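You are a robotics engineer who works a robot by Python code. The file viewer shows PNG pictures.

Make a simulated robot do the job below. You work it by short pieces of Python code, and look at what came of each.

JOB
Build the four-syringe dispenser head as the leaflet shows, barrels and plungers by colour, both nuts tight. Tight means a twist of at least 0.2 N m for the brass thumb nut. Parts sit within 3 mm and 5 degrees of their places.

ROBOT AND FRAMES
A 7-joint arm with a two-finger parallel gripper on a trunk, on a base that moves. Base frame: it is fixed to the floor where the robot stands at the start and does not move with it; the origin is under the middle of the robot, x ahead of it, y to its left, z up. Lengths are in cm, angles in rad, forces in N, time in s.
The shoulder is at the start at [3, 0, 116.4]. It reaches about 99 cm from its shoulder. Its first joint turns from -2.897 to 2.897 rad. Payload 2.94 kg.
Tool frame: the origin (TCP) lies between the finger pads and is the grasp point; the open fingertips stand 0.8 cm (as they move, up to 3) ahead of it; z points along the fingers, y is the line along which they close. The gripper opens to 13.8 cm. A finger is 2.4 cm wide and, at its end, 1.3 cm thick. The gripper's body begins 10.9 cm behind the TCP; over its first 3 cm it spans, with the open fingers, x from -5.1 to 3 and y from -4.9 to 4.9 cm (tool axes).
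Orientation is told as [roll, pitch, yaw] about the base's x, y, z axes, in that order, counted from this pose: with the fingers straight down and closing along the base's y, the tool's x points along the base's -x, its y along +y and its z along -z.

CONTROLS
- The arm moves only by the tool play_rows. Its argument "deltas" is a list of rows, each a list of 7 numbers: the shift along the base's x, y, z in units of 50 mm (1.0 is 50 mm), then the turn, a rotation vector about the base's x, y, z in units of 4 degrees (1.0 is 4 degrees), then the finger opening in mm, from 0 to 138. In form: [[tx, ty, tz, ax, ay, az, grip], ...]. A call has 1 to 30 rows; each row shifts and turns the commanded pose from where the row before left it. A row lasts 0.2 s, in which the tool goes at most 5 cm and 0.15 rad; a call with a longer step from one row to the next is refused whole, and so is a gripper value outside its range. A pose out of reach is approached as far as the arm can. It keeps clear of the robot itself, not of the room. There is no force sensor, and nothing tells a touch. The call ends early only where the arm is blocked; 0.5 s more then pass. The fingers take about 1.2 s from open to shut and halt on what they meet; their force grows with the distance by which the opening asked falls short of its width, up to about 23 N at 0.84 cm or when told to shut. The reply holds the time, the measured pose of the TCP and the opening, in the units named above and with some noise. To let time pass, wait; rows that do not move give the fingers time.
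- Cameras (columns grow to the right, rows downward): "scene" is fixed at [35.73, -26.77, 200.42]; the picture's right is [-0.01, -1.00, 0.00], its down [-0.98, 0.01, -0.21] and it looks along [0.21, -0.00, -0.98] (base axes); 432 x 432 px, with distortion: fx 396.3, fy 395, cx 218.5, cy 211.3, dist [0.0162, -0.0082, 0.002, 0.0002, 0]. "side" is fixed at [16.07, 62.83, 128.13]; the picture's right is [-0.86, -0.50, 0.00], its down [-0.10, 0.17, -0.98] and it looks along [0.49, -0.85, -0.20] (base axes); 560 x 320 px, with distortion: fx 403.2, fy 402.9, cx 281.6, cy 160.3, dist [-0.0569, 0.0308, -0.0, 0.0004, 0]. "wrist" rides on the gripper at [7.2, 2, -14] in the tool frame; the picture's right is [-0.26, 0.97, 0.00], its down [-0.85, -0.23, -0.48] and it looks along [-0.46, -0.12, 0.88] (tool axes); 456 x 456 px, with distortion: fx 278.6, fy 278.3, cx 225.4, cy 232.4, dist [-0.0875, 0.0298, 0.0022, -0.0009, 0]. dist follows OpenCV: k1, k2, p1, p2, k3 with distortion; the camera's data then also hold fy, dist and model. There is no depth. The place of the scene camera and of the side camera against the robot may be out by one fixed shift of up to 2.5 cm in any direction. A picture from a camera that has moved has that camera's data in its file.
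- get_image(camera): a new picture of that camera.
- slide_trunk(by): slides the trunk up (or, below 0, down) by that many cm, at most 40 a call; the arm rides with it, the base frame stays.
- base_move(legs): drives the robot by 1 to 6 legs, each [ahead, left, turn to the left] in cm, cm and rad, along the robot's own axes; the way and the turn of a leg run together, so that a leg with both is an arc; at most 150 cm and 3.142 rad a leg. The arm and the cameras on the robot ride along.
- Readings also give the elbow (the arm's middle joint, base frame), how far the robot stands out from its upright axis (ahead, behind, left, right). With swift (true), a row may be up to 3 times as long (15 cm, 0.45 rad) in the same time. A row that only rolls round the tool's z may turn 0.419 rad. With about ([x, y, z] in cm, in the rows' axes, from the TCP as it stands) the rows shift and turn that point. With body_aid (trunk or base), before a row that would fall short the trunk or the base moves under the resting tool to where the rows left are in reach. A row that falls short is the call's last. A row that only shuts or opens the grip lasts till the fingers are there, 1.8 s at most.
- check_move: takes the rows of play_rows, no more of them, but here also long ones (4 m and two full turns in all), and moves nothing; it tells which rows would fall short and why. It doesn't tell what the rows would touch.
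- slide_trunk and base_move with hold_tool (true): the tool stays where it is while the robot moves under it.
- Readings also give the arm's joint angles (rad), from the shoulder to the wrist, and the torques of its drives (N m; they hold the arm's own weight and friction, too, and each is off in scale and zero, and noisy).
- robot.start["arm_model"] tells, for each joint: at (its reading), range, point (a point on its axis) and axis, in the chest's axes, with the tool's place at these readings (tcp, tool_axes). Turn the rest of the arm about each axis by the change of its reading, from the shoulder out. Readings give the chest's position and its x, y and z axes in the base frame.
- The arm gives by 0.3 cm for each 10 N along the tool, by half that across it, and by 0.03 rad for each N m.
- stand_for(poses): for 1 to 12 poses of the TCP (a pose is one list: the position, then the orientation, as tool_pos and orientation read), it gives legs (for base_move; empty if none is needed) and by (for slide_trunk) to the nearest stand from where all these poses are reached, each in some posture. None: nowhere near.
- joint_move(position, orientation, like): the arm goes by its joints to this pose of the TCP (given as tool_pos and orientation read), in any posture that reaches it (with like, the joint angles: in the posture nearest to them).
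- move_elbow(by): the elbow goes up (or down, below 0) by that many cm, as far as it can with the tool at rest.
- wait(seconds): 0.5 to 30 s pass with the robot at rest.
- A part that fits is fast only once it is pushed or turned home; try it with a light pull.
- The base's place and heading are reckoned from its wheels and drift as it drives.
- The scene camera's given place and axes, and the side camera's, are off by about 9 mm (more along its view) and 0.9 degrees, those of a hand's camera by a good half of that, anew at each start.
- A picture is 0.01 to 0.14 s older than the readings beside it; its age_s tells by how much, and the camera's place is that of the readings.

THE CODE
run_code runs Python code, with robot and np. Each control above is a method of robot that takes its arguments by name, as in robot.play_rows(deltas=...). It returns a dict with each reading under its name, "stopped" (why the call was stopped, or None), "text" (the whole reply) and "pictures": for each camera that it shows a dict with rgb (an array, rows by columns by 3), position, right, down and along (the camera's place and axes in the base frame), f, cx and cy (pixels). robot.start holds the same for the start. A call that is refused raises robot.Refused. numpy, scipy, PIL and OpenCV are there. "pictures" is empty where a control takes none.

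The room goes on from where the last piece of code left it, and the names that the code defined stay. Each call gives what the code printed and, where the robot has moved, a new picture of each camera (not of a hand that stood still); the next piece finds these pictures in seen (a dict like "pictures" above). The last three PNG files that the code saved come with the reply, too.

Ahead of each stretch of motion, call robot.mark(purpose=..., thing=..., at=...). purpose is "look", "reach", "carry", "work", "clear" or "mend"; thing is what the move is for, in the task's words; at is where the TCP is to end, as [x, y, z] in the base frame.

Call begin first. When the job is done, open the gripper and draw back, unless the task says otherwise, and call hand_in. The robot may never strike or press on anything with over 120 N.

Request:
begin()

```text
The code runs in /workdir/runs/start0.
time: 0.0
tool_pos: [16.77, -42.06, 122.25]
orientation: [0.001, 0.0, 0.0]
gripper_width: 13.8
joint angles: [1.332, 0.161, 0.089, 1.564, -0.014, 1.417, -1.241]
joint torques: [-0.02, -11.91, -0.14, -8.16, 0.04, 0.06, -0.04]
elbow: [5.54, -9.3, 151.4]
trunk travel left (down, up): [-38.4, 7.0]
robot x, y, heading: [-0.19, 0.02, -0.004]
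stands out: [28.3, 28.3, 28.3, 51.3]
chest position: [-0.04, 0.02, 116.42]
chest axes: [[1.0, 0.0, 0.0], [0.0, 1.0, 0.0], [0.0, 0.0, 1.0]]
at 0 s; pictures: scene, wrist, side
```

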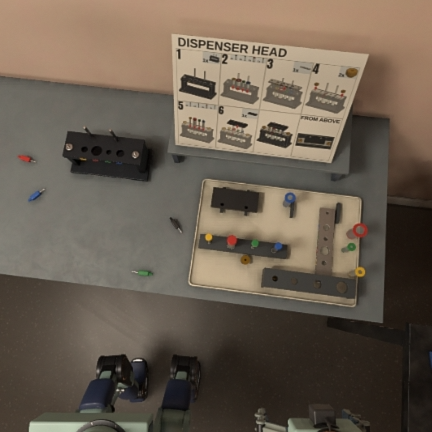

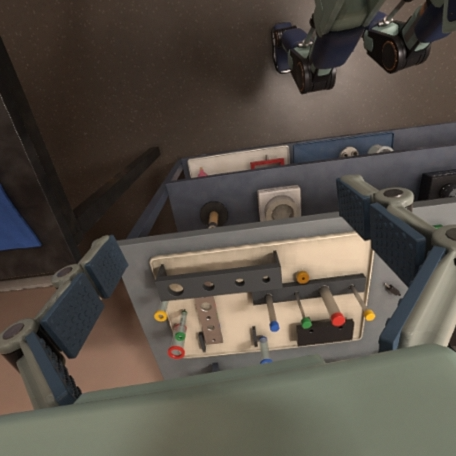

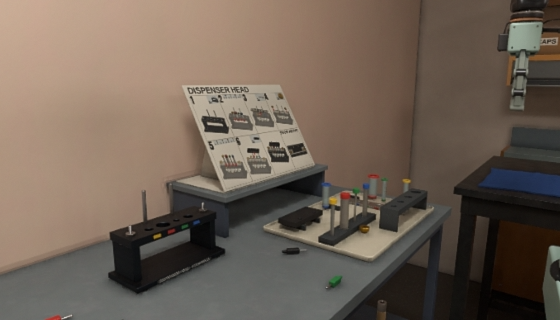

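```python
import cv2, json
from PIL import Image
S=robot.start
print(S.keys())
print(S['arm_model'])
for k,p in S['pictures'].items():
    print(k,{a:(b if a!='rgb' else b.shape) for a,b in p.items()})
def crop(img,x0,y0,x1,y1,s,name):
    c=img[y0:y1,x0:x1]
    c=cv2.resize(c,None,fx=s,fy=s,interpolation=cv2.INTER_CUBIC)
    Image.fromarray(c).save(name)
P=S['pictures']
crop(P['scene']['rgb'],160,25,380,175,5,'a.png')
crop(P['scene']['rgb'],180,165,390,315,5,'b.png')
crop(P['side']['rgb'],90,70,460,300,3.5,'c.png')
```

```text
dict_keys(['stopped', 'text', 'time', 'tool_pos', 'orientation', 'gripper_width', 'joint angles', 'joint torques', 'elbow', 'trunk travel left (down, up)', 'robot x, y, heading', 'stands out', 'chest position', 'chest axes', 'pictures', 'arm_model'])
{'at': [1.33169, 0.1604, 0.08919, 1.56399, -0.01431, 1.41791, -1.24145], 'range': [[-2.86234, 2.86234], [-1.46608, 2.05949], [-2.56563, 2.56563], [0.03491, 2.56563], [-2.86234, 2.86234], [-2.00713, 2.00713], [-3.00197, 3.00197]], 'point': [[3.0, 0.0, -14.0], [3.0, 0.0, 0.0], [3.41, -1.68, 10.66], [5.46, -8.78, 34.99], [9.16, -19.76, 36.67], [16.77, -42.02, 33.04], [16.77, -42.02, 26.04]], 'axis': [[0.0, 0.0, -1.0], [0.9715, 0.2369, 0.0], [0.0378, -0.1551, 0.9872], [0.9468, 0.3214, 0.0142], [0.3197, -0.9352, -0.1523], [0.9462, 0.3235, 0.0001], [0.0, 0.0001, -1.0]], 'slides': [False, False, False, False, False, False, False], 'tcp': [16.77, -42.02, 5.84], 'tool_axes': [[-1.0, 0.0, 0.0], [0.0, 1.0, 0.0001], [0.0, 0.0001, -1.0]]}
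scene {'position': array([ 35.73, -26.77, 200.42]), 'right': array([-0.0074, -1.    ,  0.    ]), 'down': array([-0.9783,  0.0072, -0.2073]), 'along': array([ 0.2073, -0.0015, -0.9783]), 'f': 396.3, 'cx': 218.5, 'cy': 211.3, 'fy': 395.0, 'dist': array([ 0.0162, -0.0082,  0.002 ,  0.0002,  0.    ]), 'model': 'radial', 'age_s': 0.092, 'rgb': (432, 432, 3)}
wrist {'position': array([  9.64, -40.02, 136.38]), 'right': array([2.631e-01, 9.648e-01, 2.000e-04]), 'down': array([ 0.8485, -0.2314,  0.476 ]), 'along': array([ 0.4593, -0.1251, -0.8795]), 'f': 278.6, 'cx': 225.4, 'cy': 232.4, 'fy': 278.3, 'dist': array([-0.0875,  0.0298,  0.0022, -0.0009,  0.    ]), 'model': 'radial', 'age_s': 0.088, 'rgb': (456, 456, 3)}
side {'position': array([ 16.07,  62.83, 128.13]), 'right': array([-0.8644, -0.5029,  0.    ]), 'down': array([-0.0984,  0.1691, -0.9807]), 'along': array([ 0.4932, -0.8477, -0.1956]), 'f': 403.2, 'cx': 281.6, 'cy': 160.3, 'fy': 402.9, 'dist': array([-0.0569,  0.0308, -0.    ,  0.0004,  0.    ]), 'model': 'radial', 'age_s': 0.08, 'rgb': (320, 560, 3)}
at 0 s; pictures: a.png, b.png, c.png
```

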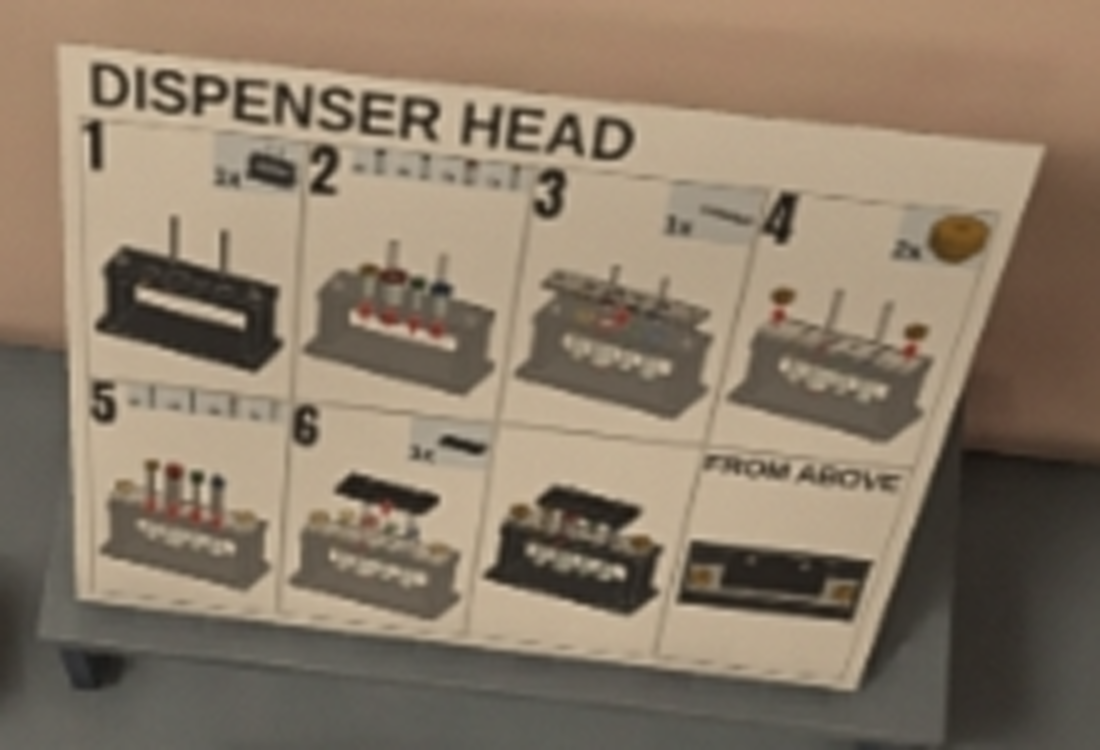

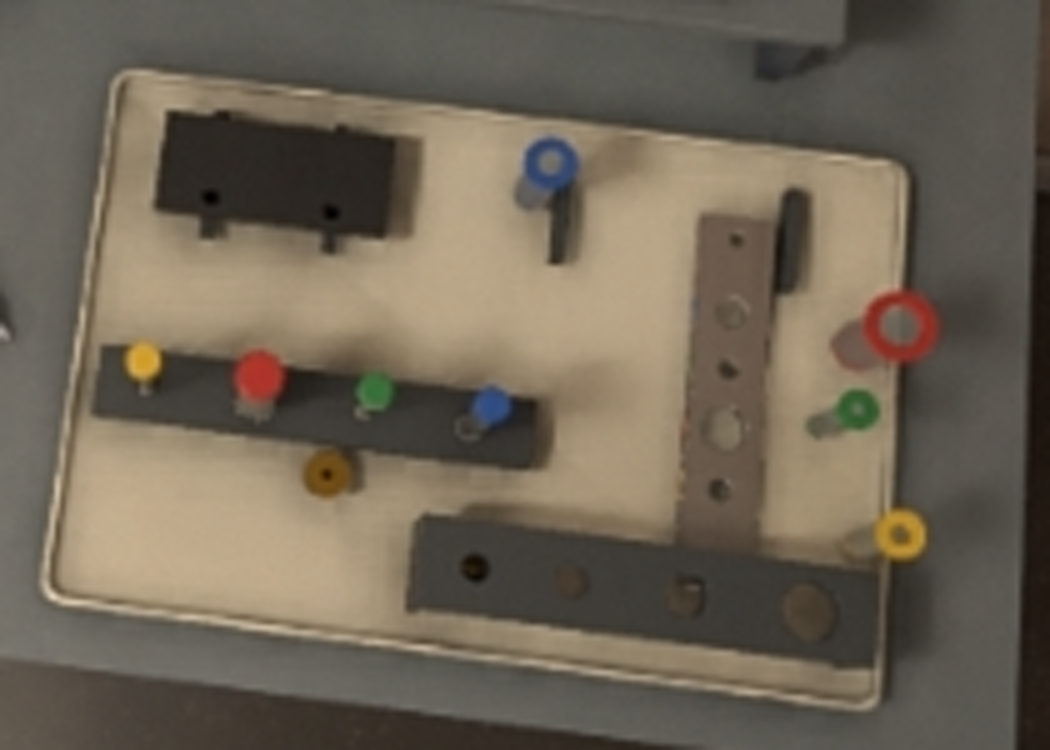

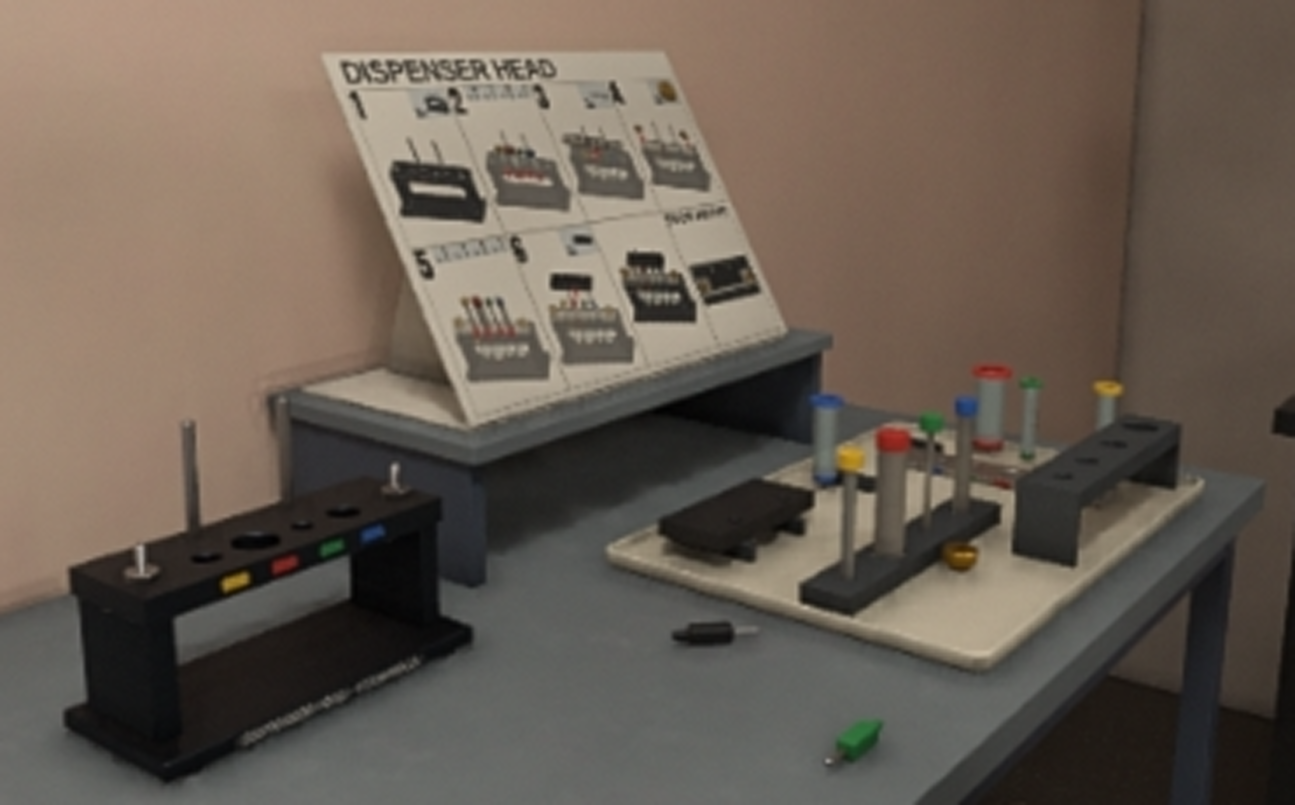

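```python
import time
def grab(cam,n=8):
    acc=None
    for i in range(n):
        r=robot.get_image(camera=cam)
        p=r['pictures'][cam]
        a=p['rgb'].astype(np.float32)
        acc=a if acc is None else acc+a
    q=dict(p); q['rgb']=np.clip(acc/n+.5,0,255).astype(np.uint8); q['f32']=acc/n
    return q
t=time.time()
sc0=grab('scene',12); sd0=grab('side',12); wr0=grab('wrist',12)
print(time.time()-t)
def crop(img,x0,y0,x1,y1,s,name,gamma=1.0):
    if isinstance(img,dict): img=img.get('f32',img['rgb'])
    c=np.asarray(img[y0:y1,x0:x1],np.float32)
    c=cv2.resize(c,None,fx=s,fy=s,interpolation=cv2.INTER_LANCZOS4)
    c=255*(np.clip(c,0,255)/255)**gamma
    Image.fromarray(c.astype(np.uint8)).save(name)
crop(sc0,40,105,170,205,8,'a.png',0.6)
crop(wr0,130,220,400,390,4.5,'b.png',0.8)
crop(sd0,255,160,445,270,6.5,'c.png',0.7)
r=robot.get_image(camera='scene'); print(r['text'])
```

```text
18.16866636276245
taken
at 0 s; pictures: a.png, b.png, c.png
```

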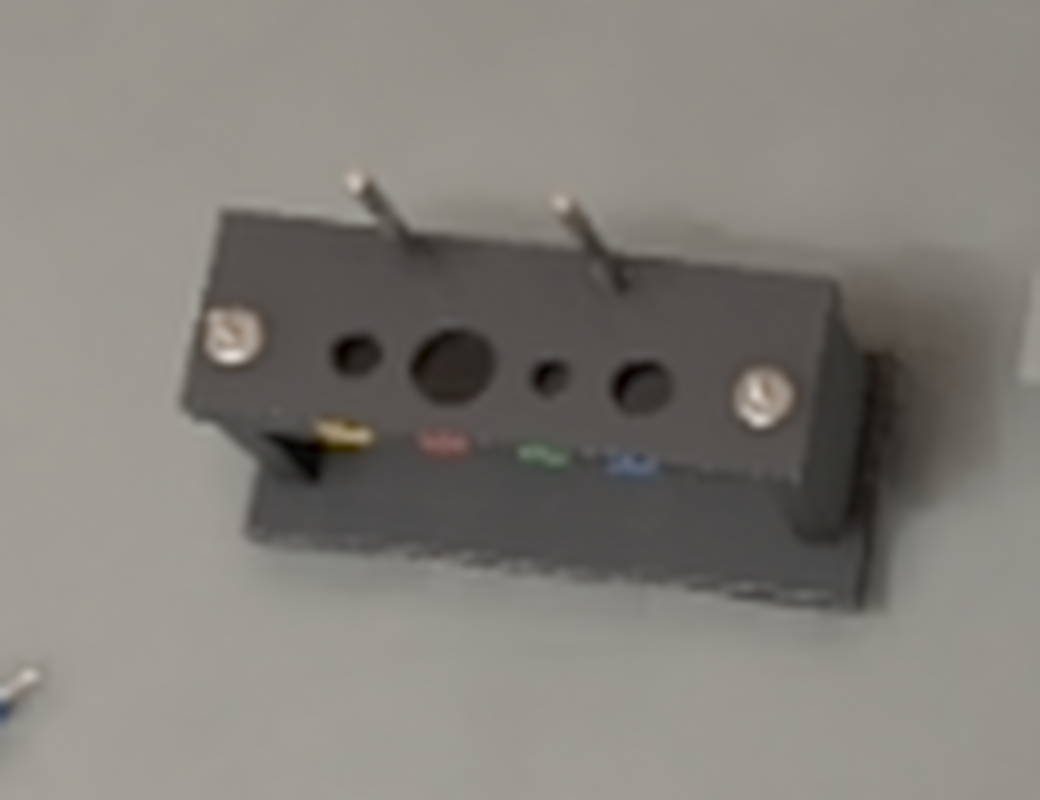

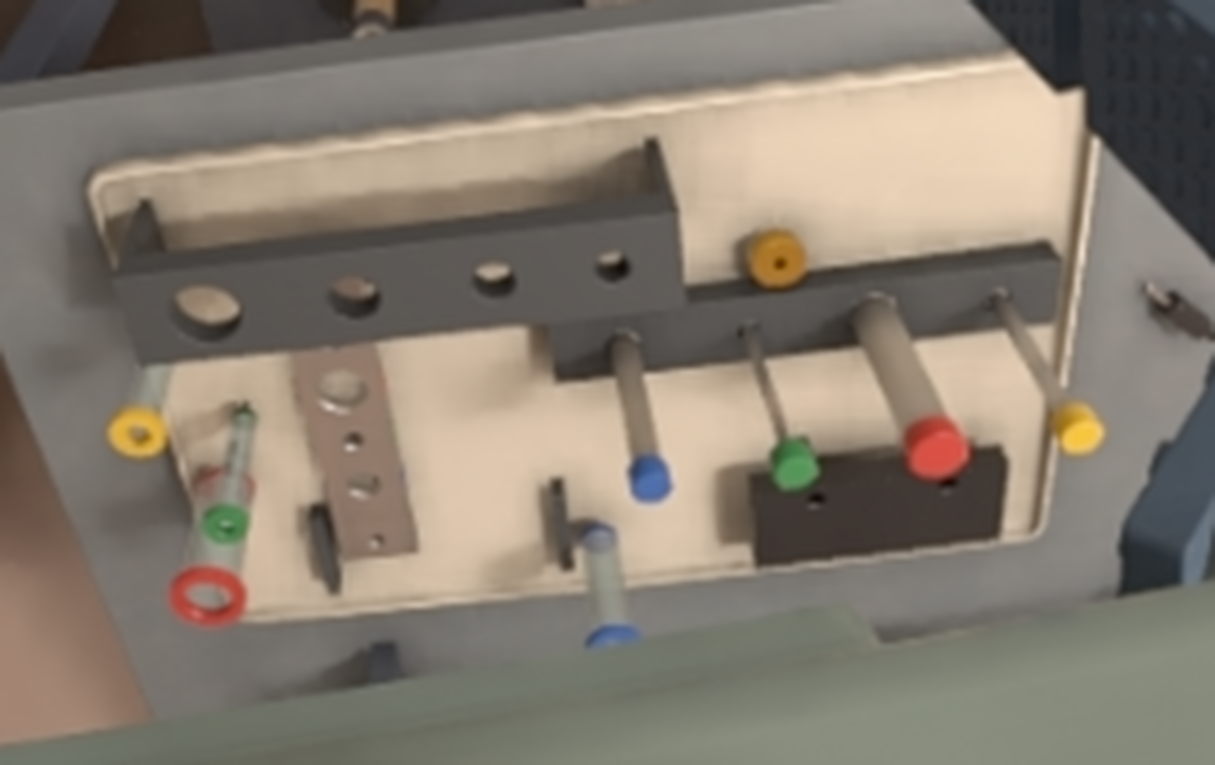

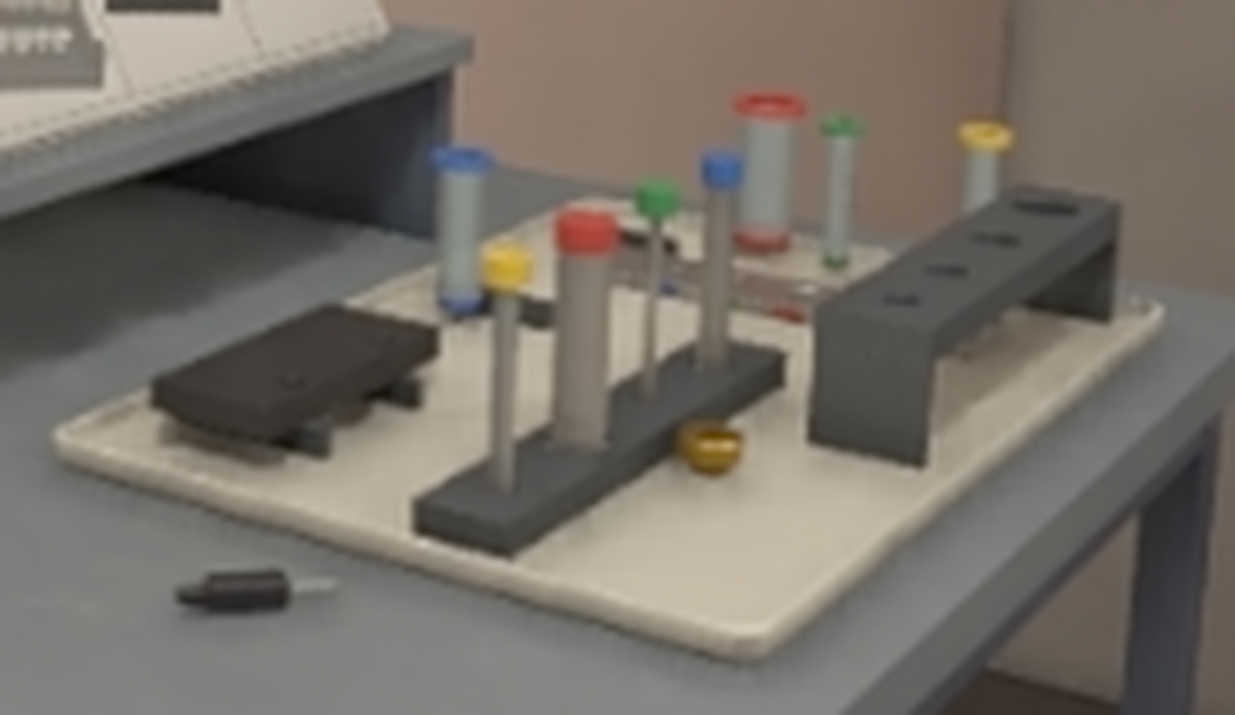

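```python
crop(sc0,235,195,380,310,8,'a.png',0.7)
crop(sc0,168,45,290,160,9,'b.png',0.9)
crop(sc0,255,50,375,170,9,'c.png',0.9)
```

```text
at 0 s; pictures: a.png, b.png, c.png
```

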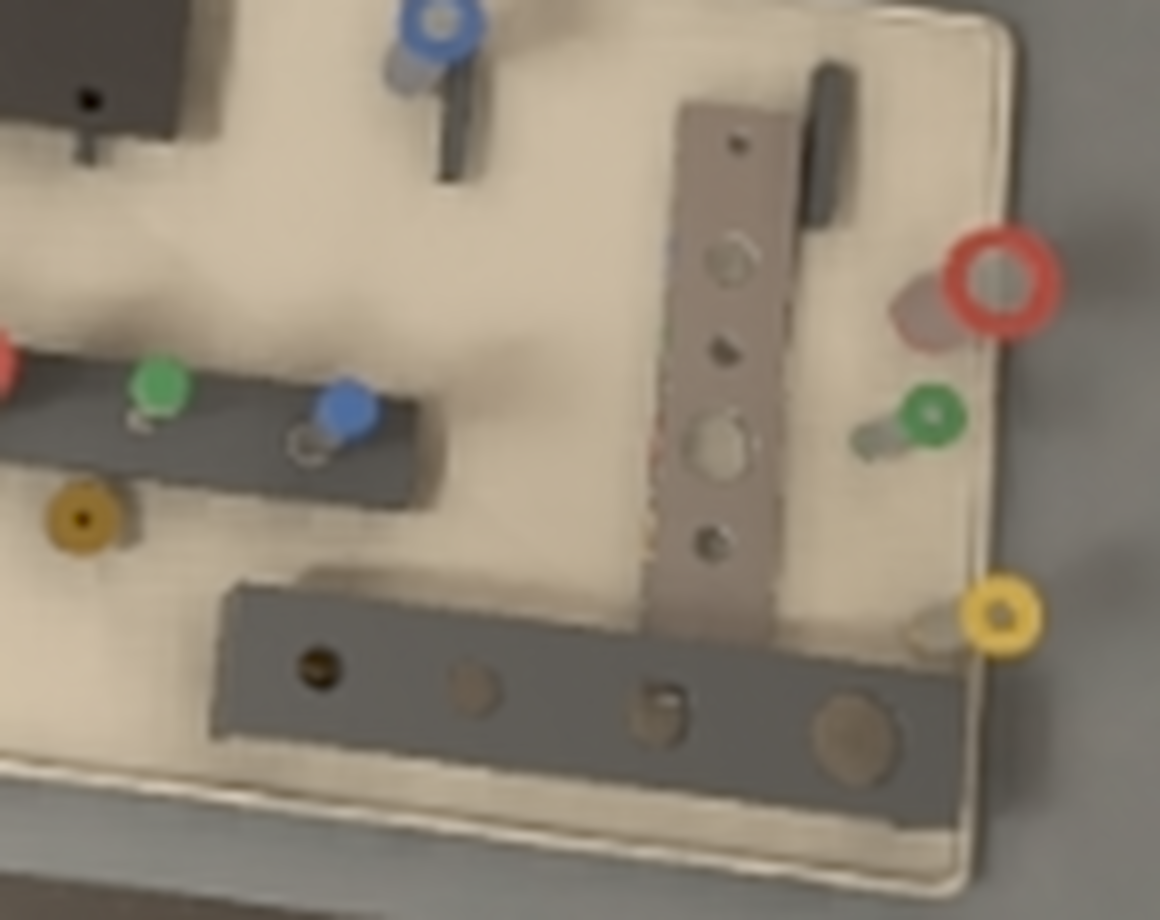

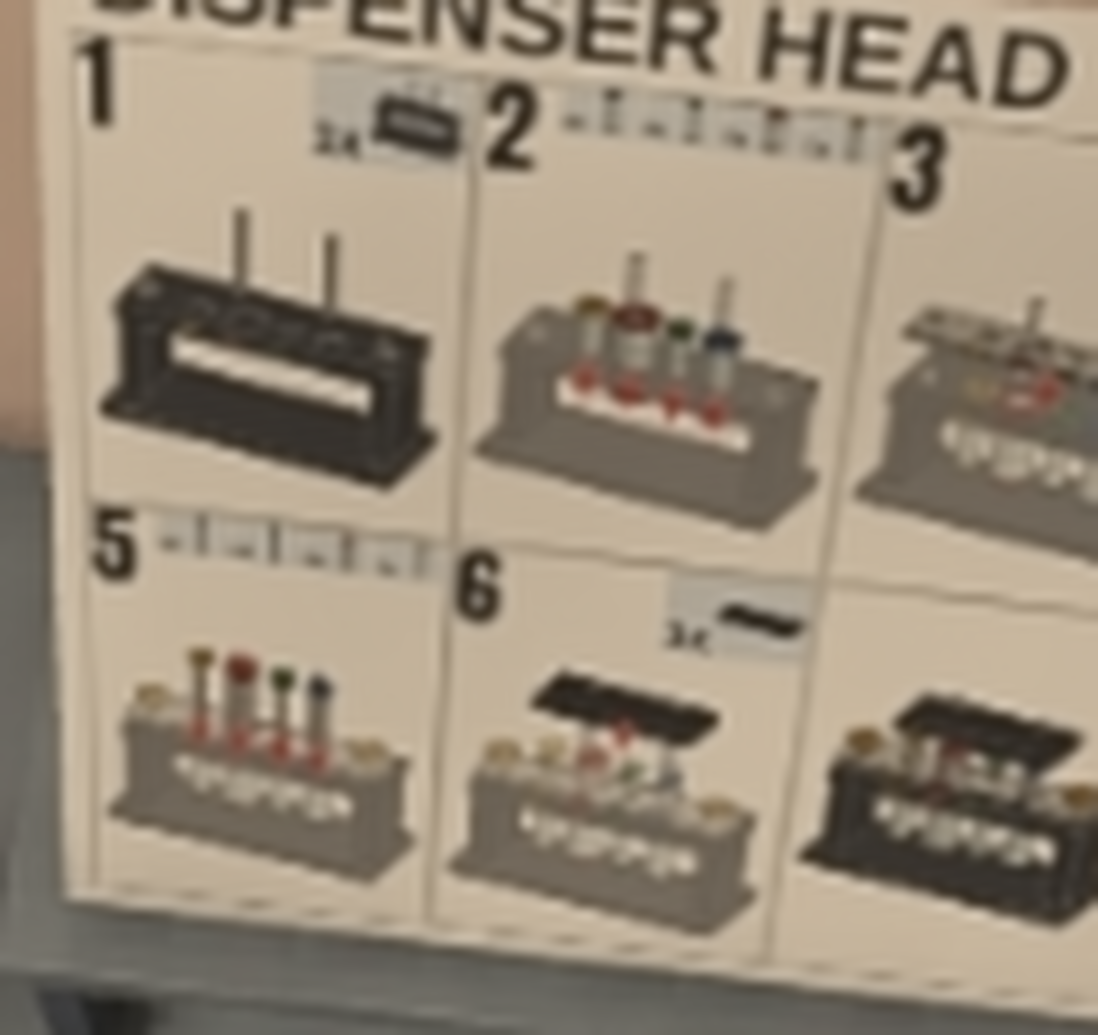

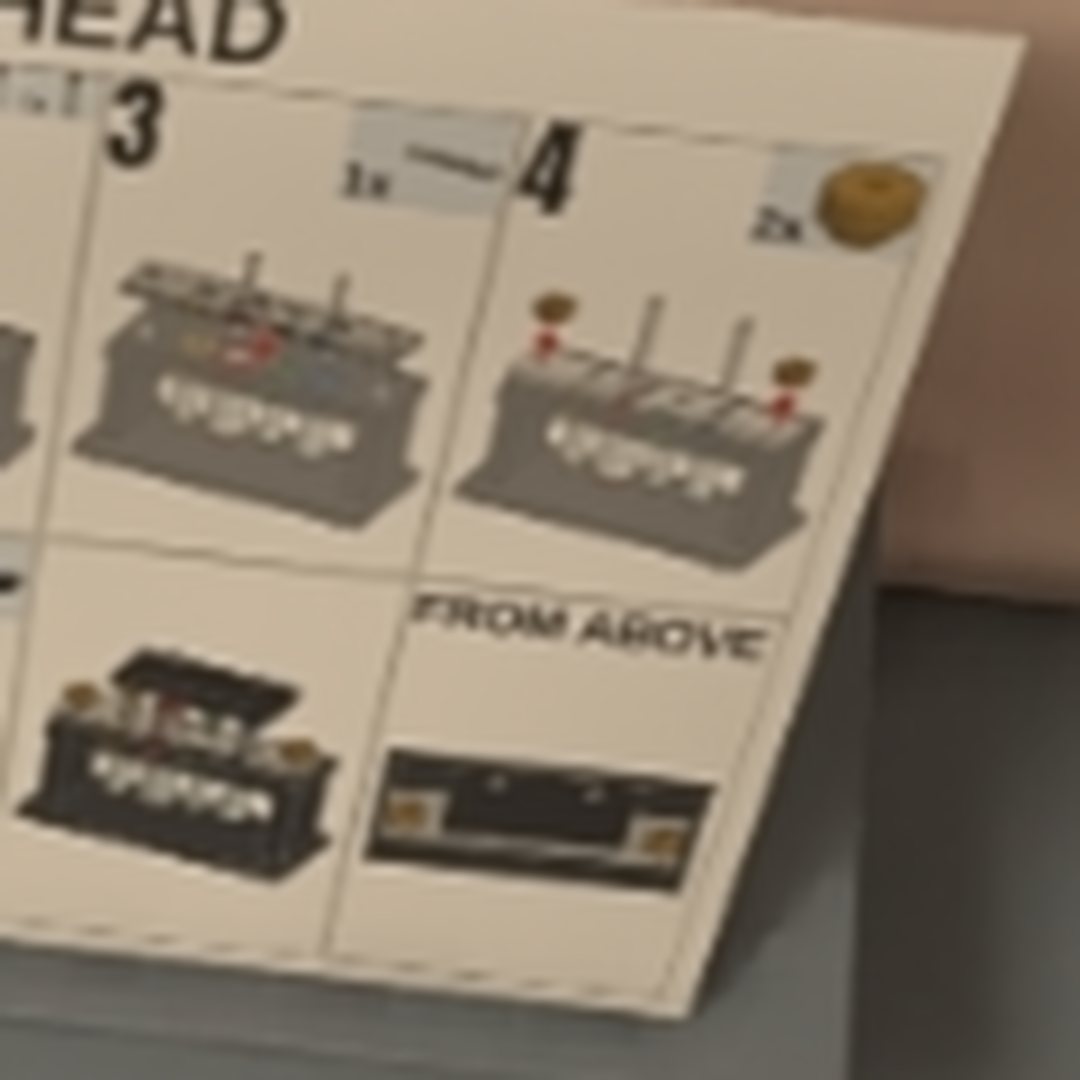

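```python
from scipy.spatial.transform import Rotation as Rot
from scipy.optimize import least_squares
np.set_printoptions(precision=3,suppress=True,linewidth=150)
def Kof(p): return np.array([[p['f'],0,p['cx']],[0,p['fy'],p['cy']],[0,0,1.]])
def Rof(p):
    R=np.array([p['right'],p['down'],p['along']],float); U,_,Vt=np.linalg.svd(R); return U@Vt
def ray(p,uv):
    n=cv2.undistortPointsIter(np.array([[uv]],np.float64),Kof(p),np.array(p['dist'],float),None,None,(3,50,1e-9))[0,0]
    d=Rof(p).T@np.array([n[0],n[1],1.]); return np.array(p['position'],float),d/np.linalg.norm(d)
def proj(p,X):
    X=np.atleast_2d(np.array(X,float)); c=(X-p['position'])@Rof(p).T
    x=c[:,0]/c[:,2]; y=c[:,1]/c[:,2]; k1,k2,p1,p2,k3=p['dist']; r2=x*x+y*y
    f=1+k1*r2+k2*r2**2+k3*r2**3
    xd=x*f+2*p1*x*y+p2*(r2+2*x*x); yd=y*f+p1*(r2+2*y*y)+2*p2*x*y
    return np.stack([p['f']*xd+p['cx'],p['fy']*yd+p['cy']],1)
def onz(p,uv,z):
    o,d=ray(p,uv); return o+d*(z-o[2])/d[2]
def tri(obs):
    A=np.zeros((3,3));b=np.zeros(3)
    for p,uv in obs:
        o,d=ray(p,uv); M=np.eye(3)-np.outer(d,d); A+=M; b+=M@o
    X=np.linalg.solve(A,b)
    return X,[np.round(proj(p,X)[0]-uv,1).tolist() for p,uv in obs]
def un(x0,y0,s): return lambda x,y:(x0+(x+.5)/s-.5,y0+(y+.5)/s-.5)
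A=un(235,195,8); B=un(180,165,5); W=un(130,220,4.5); D=un(255,160,6.5); Rk=un(40,105,8); D2=un(90,70,3.5)
OBS={
'bar_red':[(sc0,A(1002,283)),(sd0,D(770,102)),(wr0,W(208,596))],
'bar_green':[(sc0,A(932,414)),(sd0,D(843,123)),(wr0,W(226,524))],
'bar_yellow':[(sc0,A(1001,616)),(sd0,D(986,131)),(wr0,W(138,433))],
'bar_blue':[(sc0,B(551,164)),(sd0,D(463,155))],
'pl_yellow':[(sc0,B(143,360)),(sd0,D(507,254)),(wr0,W(1080,431))],
'pl_red':[(sc0,B(260,374)),(sd0,D(587,219)),(wr0,W(938,453))],
'pl_green':[(sc0,A(161,384)),(sd0,D(657,189)),(wr0,W(795,467))],
'pl_blue':[(sc0,A(349,407)),(sd0,D(722,159)),(wr0,W(650,483))],
'nut1':[(sc0,A(83,519)),(sd0,D(711,434)),(wr0,W(780,263))],
'h1':[(sc0,A(319,668)),(sd0,D(902,300)),(wr0,W(613,264))],
'h2':[(sc0,A(473,690)),(sd0,D(946,271)),(wr0,W(493,277))],
'h3':[(sc0,A(657,713)),(sd0,D(995,239)),(wr0,W(354,295))],
'h4':[(sc0,A(854,739)),(sd0,D(1046,206)),(wr0,W(208,311))],
'pp_h1':[(sc0,B(210,197)),(sd0,D(291,378)),(wr0,W(948,485))],
'pp_h2':[(sc0,B(331,212)),(sd0,D(386,337)),(wr0,W(816,499))],
'cp_end':[(sc0,A(738,144)),(wr0,W(377,541))],
'cp_b':[(sc0,A(732,260)),(wr0,W(364,485))],
'cp_g':[(sc0,A(725,351)),(wr0,W(352,442))],
'cp_r':[(sc0,A(720,445)),(wr0,W(343,391))],
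'r_y':[(sc0,Rk(356,355)),(sd0,D2(206,557))],
'r_r':[(sc0,Rk(453,367)),(sd0,D2(256,540))],
'r_g':[(sc0,Rk(550,378)),(sd0,D2(302,525))],
'r_b':[(sc0,Rk(641,388)),(sd0,D2(343,512))],
'stud1':[(sc0,Rk(233,336)),(sd0,D2(141,570))],
'stud2':[(sc0,Rk(763,397)),(sd0,D2(395,488))],
'rod1':[(sc0,Rk(357,181)),(sd0,D2(188,422))],
}
for k,o in OBS.items():
    X,e=tri(o); print(k,X,e, tri([o[0],o[-1]])[0] if len(o)==3 else '')
```

```text
bar_red [ 53.584 -63.062  97.969] [[-3.2, -5.2], [3.3, -0.9], [-2.0, -2.2]] [ 51.971 -62.352 100.088]
bar_green [ 49.218 -60.532  97.982] [[-2.8, -5.0], [3.1, -1.0], [-1.9, -2.4]] [ 47.748 -59.862 100.148]
bar_yellow [ 42.785 -62.134  98.145] [[-3.0, -5.4], [2.9, -1.3], [-2.3, -3.1]] [ 41.423 -61.253 100.658]
bar_blue [ 62.414 -45.616  97.465] [[-1.7, -4.3], [4.1, 0.8]] 
pl_yellow [ 51.483 -24.15  100.204] [[-0.4, -4.3], [3.7, -0.1], [0.9, -2.2]] [ 50.3   -24.594 101.544]
pl_red [ 50.698 -30.04  100.335] [[-0.7, -4.3], [3.4, -0.6], [0.3, -2.8]] [ 49.431 -30.364 101.957]
pl_green [ 49.885 -35.816 100.296] [[-1.0, -4.5], [3.5, -0.6], [-0.1, -2.6]] [ 48.536 -35.987 102.045]
pl_blue [ 49.113 -41.684 100.34 ] [[-1.3, -4.5], [3.4, -0.7], [-0.4, -2.4]] [ 47.738 -41.672 102.158]
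nut1 [ 46.61  -33.863  91.251] [[-0.9, -4.9], [3.3, -1.3], [-0.2, -3.8]] [ 45.081 -34.12   94.144]
h1 [ 41.204 -41.116  95.703] [[-1.1, -4.7], [3.0, -1.3], [-0.6, -3.6]] [ 39.892 -41.046  98.389]
h2 [ 40.544 -46.001  95.744] [[-1.5, -5.0], [3.2, -1.3], [-0.9, -3.5]] [ 39.155 -45.708  98.59 ]
h3 [ 39.828 -51.779  95.836] [[-2.1, -5.2], [3.1, -1.4], [-1.5, -3.5]] [ 38.424 -51.195  98.841]
h4 [ 38.971 -57.915  95.982] [[-2.6, -5.3], [2.9, -1.4], [-2.2, -3.3]] [ 37.662 -57.074  98.89 ]
pp_h1 [ 62.013 -27.528  92.563] [[-1.1, -4.7], [4.0, -0.3], [0.3, -2.6]] [ 60.262 -28.01   94.612]
pp_h2 [ 61.018 -34.196  92.609] [[-1.4, -4.4], [3.6, -0.5], [-0.2, -2.5]] [ 59.29 -34.46  94.73]
cp_end [ 57.844 -56.337  93.496] [[-1.5, -0.1], [-1.7, 0.5]] 
cp_b [ 53.778 -55.813  93.583] [[-1.6, -0.1], [-1.9, 0.6]] 
cp_g [ 50.607 -55.365  93.855] [[-1.4, -0.1], [-1.7, 0.5]] 
cp_r [ 47.421 -54.896  93.885] [[-1.7, -0.1], [-2.1, 0.7]] 
r_y [76.022 10.302 98.62 ] [[-3.0, -3.7], [5.8, 2.4]] 
r_r [75.55   6.935 98.682] [[-2.9, -3.7], [5.6, 2.3]] 
r_g [75.14   3.599 98.678] [[-2.8, -3.7], [5.4, 2.2]] 
r_b [74.757  0.467 98.659] [[-2.6, -3.7], [5.2, 2.0]] 
stud1 [76.545 14.38  99.079] [[-3.2, -3.6], [6.1, 2.6]] 
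stud2 [74.236 -3.816 99.121] [[-2.5, -3.8], [4.9, 1.9]] 
rod1 [ 79.241   8.193 105.59 ] [[-3.3, -3.8], [5.5, 2.6]]
at 0 s; pictures: none, as the robot has not moved
```

```python
def adj(p,v):
    q=dict(p); R=Rof(p)@Rot.from_rotvec(v[3:6]).as_matrix().T
    q['position']=np.array(p['position'])+v[:3]; q['right'],q['down'],q['along']=R; return q
names=list(OBS); X0=np.array([tri(OBS[k])[0] for k in names])
def cams(v):
    return {id(sc0):adj(sc0,v[0:6]+np.r_[v[18:21],0,0,0]),id(sd0):adj(sd0,v[6:12]+np.r_[v[18:21],0,0,0]),id(wr0):adj(wr0,v[12:18])}
def res(v):
    C=cams(v); X=v[21:].reshape(-1,3); r=[]
    for i,k in enumerate(names):
        for p,uv in OBS[k]: r+=list((proj(C[id(p)],X[i])[0]-uv)/0.3)
    r+=list(v[0:3]/0.7)+list(v[3:6]/0.010)+list(v[6:9]/0.7)+list(v[9:12]/0.010)+list(v[12:15]/0.35)+list(v[15:18]/0.006)+list(v[18:21]/1.2)
    # level priors
    for grp in (['h1','h2','h3','h4'],['r_y','r_r','r_g','r_b'],['pl_yellow','pl_red','pl_green','pl_blue'],['stud1','stud2'],['pp_h1','pp_h2'],['cp_end','cp_b','cp_g','cp_r']):
        z=np.array([X[names.index(k),2] for k in grp]); r+=list((z-z.mean())/0.05)
    return np.array(r)
s=least_squares(res,np.r_[np.zeros(21),X0.ravel()])
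print(s.x[:21].reshape(-1,3),np.sqrt(np.mean(s.fun**2)))
C=cams(s.x); SC,SD,WR=C[id(sc0)],C[id(sd0)],C[id(wr0)]
PT={k:s.x[21:].reshape(-1,3)[i] for i,k in enumerate(names)}
for k in names: print(k,PT[k])
crop(sc0,0,250,432,432,3,'a.png',0.6)
crop(sd0,0,0,560,320,2.4,'b.png',0.7)
crop(wr0,0,0,456,456,2.4,'c.png',0.7)
```

```text
[[-0.006  0.118  0.288]
 [ 0.007 -0.014  0.011]
 [ 0.387 -0.294 -0.656]
 [-0.005  0.001 -0.005]
 [-0.095  0.044  0.092]
 [ 0.003  0.006  0.001]
 [ 1.122 -0.516 -1.081]] 0.3966705911465981
bar_red [ 55.239 -63.362  96.664]
bar_green [ 50.851 -60.827  96.621]
bar_yellow [ 44.378 -62.516  96.729]
bar_blue [ 64.028 -45.391  96.717]
pl_yellow [ 52.84  -23.728  99.162]
pl_red [ 52.157 -29.703  99.2  ]
pl_green [ 51.37  -35.589  99.152]
pl_blue [ 50.638 -41.584  99.141]
nut1 [ 48.04  -33.598  90.069]
h1 [ 42.673 -41.014  94.387]
h2 [ 42.031 -46.018  94.38 ]
h3 [ 41.353 -51.942  94.397]
h4 [ 40.53  -58.249  94.423]
pp_h1 [ 63.406 -27.178  91.578]
pp_h2 [ 62.469 -33.922  91.569]
cp_end [ 61.455 -57.013  89.589]
cp_b [ 57.234 -56.51   89.58 ]
cp_g [ 54.035 -56.147  89.592]
cp_r [ 50.68  -55.663  89.576]
r_y [77.259 10.438 98.063]
r_r [76.827  7.079 98.08 ]
r_g [76.435  3.758 98.073]
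r_b [76.062  0.639 98.063]
stud1 [77.762 14.49  98.513]
stud2 [75.571 -3.634 98.501]
rod1 [ 80.489   8.312 104.941]
at 0 s; pictures: a.png, b.png, c.png
```

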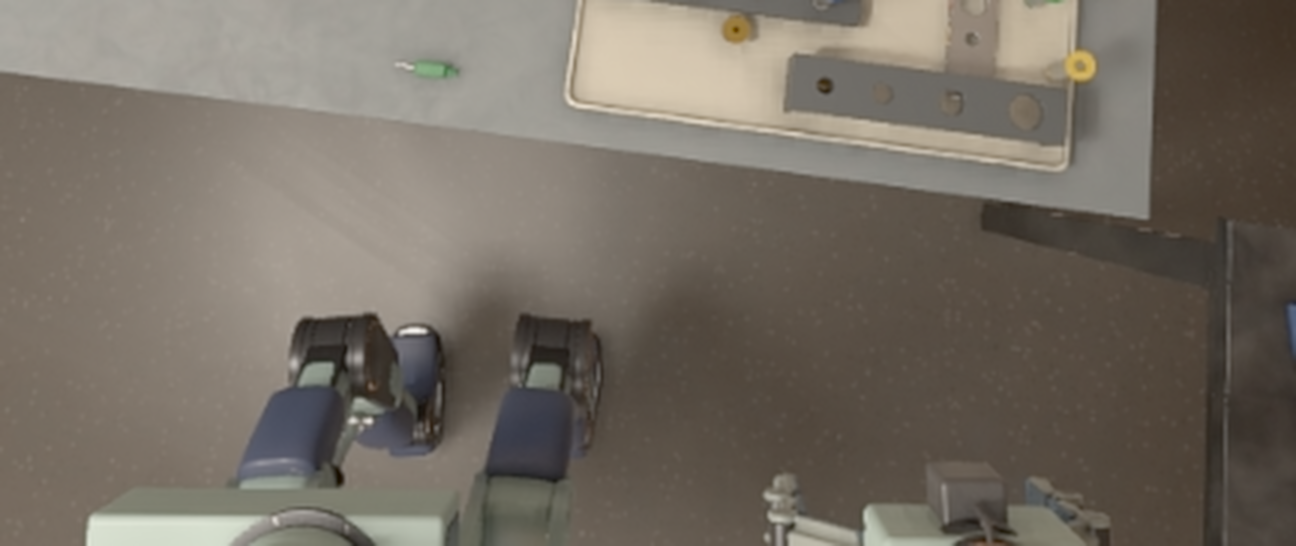

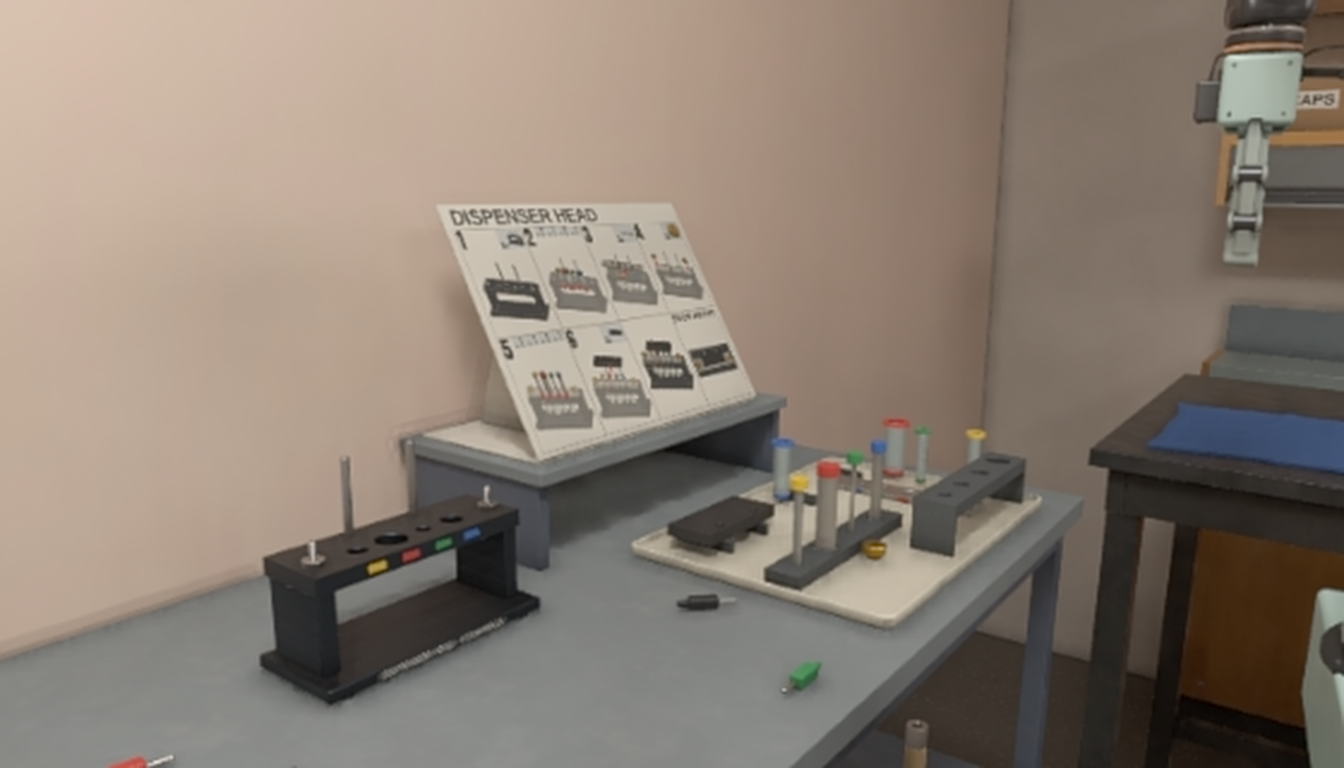

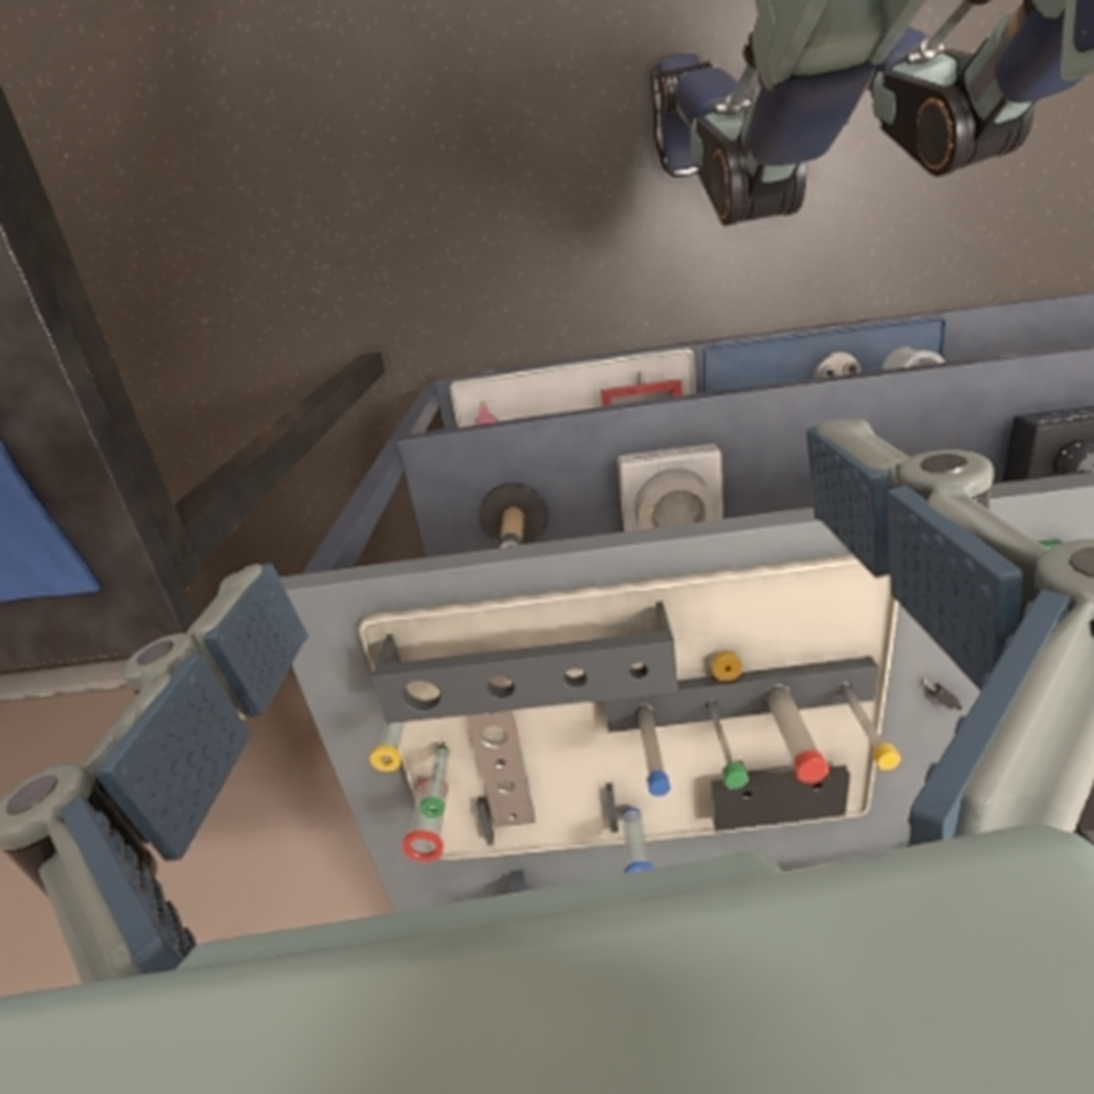

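```python
E=un(0,250,3); Wf=un(0,0,2.4); Sf=un(0,0,2.4)
print('table corner',tri([(SC,E(1148,217)),(SD,Sf(1083,499))]))
for uv in [E(0,72),E(300,105),E(600,143),E(900,183),E(1148,217)]: print('edge',onz(SC,uv,88.3))
print('tray corner',tri([(SC,B(50,597)),(SD,D(757,638))]))
for n,uv in dict(fl=A(212,738),bl=A(230,585),br=A(968,678),fr=A(957,830)).items(): print('stand',n,onz(SC,uv,94.4))
print('stand leg foot front',tri([(SD,D(923,467)),(WR,W(653,140))]))
print('stand top front-left',tri([(SD,D(935,335)),(WR,W(680,207))]))
print('stand top back-left',tri([(SD,D(812,312)),(WR,W(688,305))]))
n2=onz(SC,A(319,668),90.07); print('nut2',n2, 'in wrist',(proj(WR,n2)[0]-[130,220])*4.5, 'in side',(proj(SD,n2)[0]-[255,160])*6.5)
print('knees',tri([(SC,E(555,325)),(WR,Wf(765,215))]))
print('riser corner',tri([(SD,D2(478,462)),(SC,un(160,25,5)(38,640))]))
print('leaflet top l',tri([(SD,D2(322,54)),(SC,un(160,25,5)(58,45))]),'top r',tri([(SD,D2(663,52)),(SC,un(160,25,5)(1045,146))]))
print('leaflet bot l',tri([(SD,D2(470,426)),(SC,un(160,25,5)(78,598))]))
poses=[[55,-63,99,0,0,0],[55,-63,112,0,0,0],[44,-62.5,99,0,0,0],[77.7,14.5,102,0,0,0],[77.7,14.5,113,0,0,0],[77,10,115,0,0,1.45],[42.7,-41.5,91,0,-0.9,0],[63,-30,93,0,0,1.57]]
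print(robot.stand_for(poses=poses)['text'])
crop(wr0,235,245,315,305,14,'a.png',0.6)
crop(sd0,365,185,440,245,14,'b.png',0.6)
```

```text
table corner (array([ 31.52 , -70.777,  87.371]), [[-0.0, -0.1], [0.0, 0.0]])
edge [44.112 34.514 88.3  ]
edge [41.106  6.512 88.3  ]
edge [ 37.747 -21.181  88.3  ]
edge [ 34.342 -48.39   88.3  ]
edge [ 31.55  -70.419  88.3  ]
tray corner (array([ 41.284, -18.403,  88.939]), [[0.0, 0.1], [-0.1, -0.0]])
stand fl [ 40.444 -37.461  94.4  ]
stand bl [ 45.4   -38.155  94.4  ]
stand br [ 42.513 -62.092  94.4  ]
stand fr [ 37.67  -61.376  94.4  ]
stand leg foot front (array([ 40.756, -38.066,  88.596]), [[-0.3, -0.2], [-0.1, -0.4]])
stand top front-left (array([ 40.563, -37.799,  94.211]), [[-0.3, -0.2], [-0.1, -0.5]])
stand top back-left (array([ 45.669, -38.327,  94.222]), [[-0.3, -0.3], [-0.2, -0.6]])
nut2 [ 42.955 -41.571  90.07 ] in wrist [588.235 211.122] in side [889.088 392.61 ]
knees (array([ 16.678, -13.907,  48.353]), [[-0.1, 0.1], [-0.1, 0.2]])
riser corner (array([ 76.018, -12.418,  97.95 ]), [[-1.0, -0.4], [0.5, 0.8]])
leaflet top l (array([ 92.5  , -16.357, 125.573]), [[-0.2, -0.1], [0.2, 0.3]]) top r (array([ 87.606, -57.881, 125.506]), [[-0.2, -0.1], [0.1, 0.3]])
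leaflet bot l (array([ 78.036, -14.597,  99.623]), [[0.1, 0.0], [-0.0, -0.1]])
legs: None
by: None
at 0 s; pictures: scene, wrist, side, a.png, b.png
```

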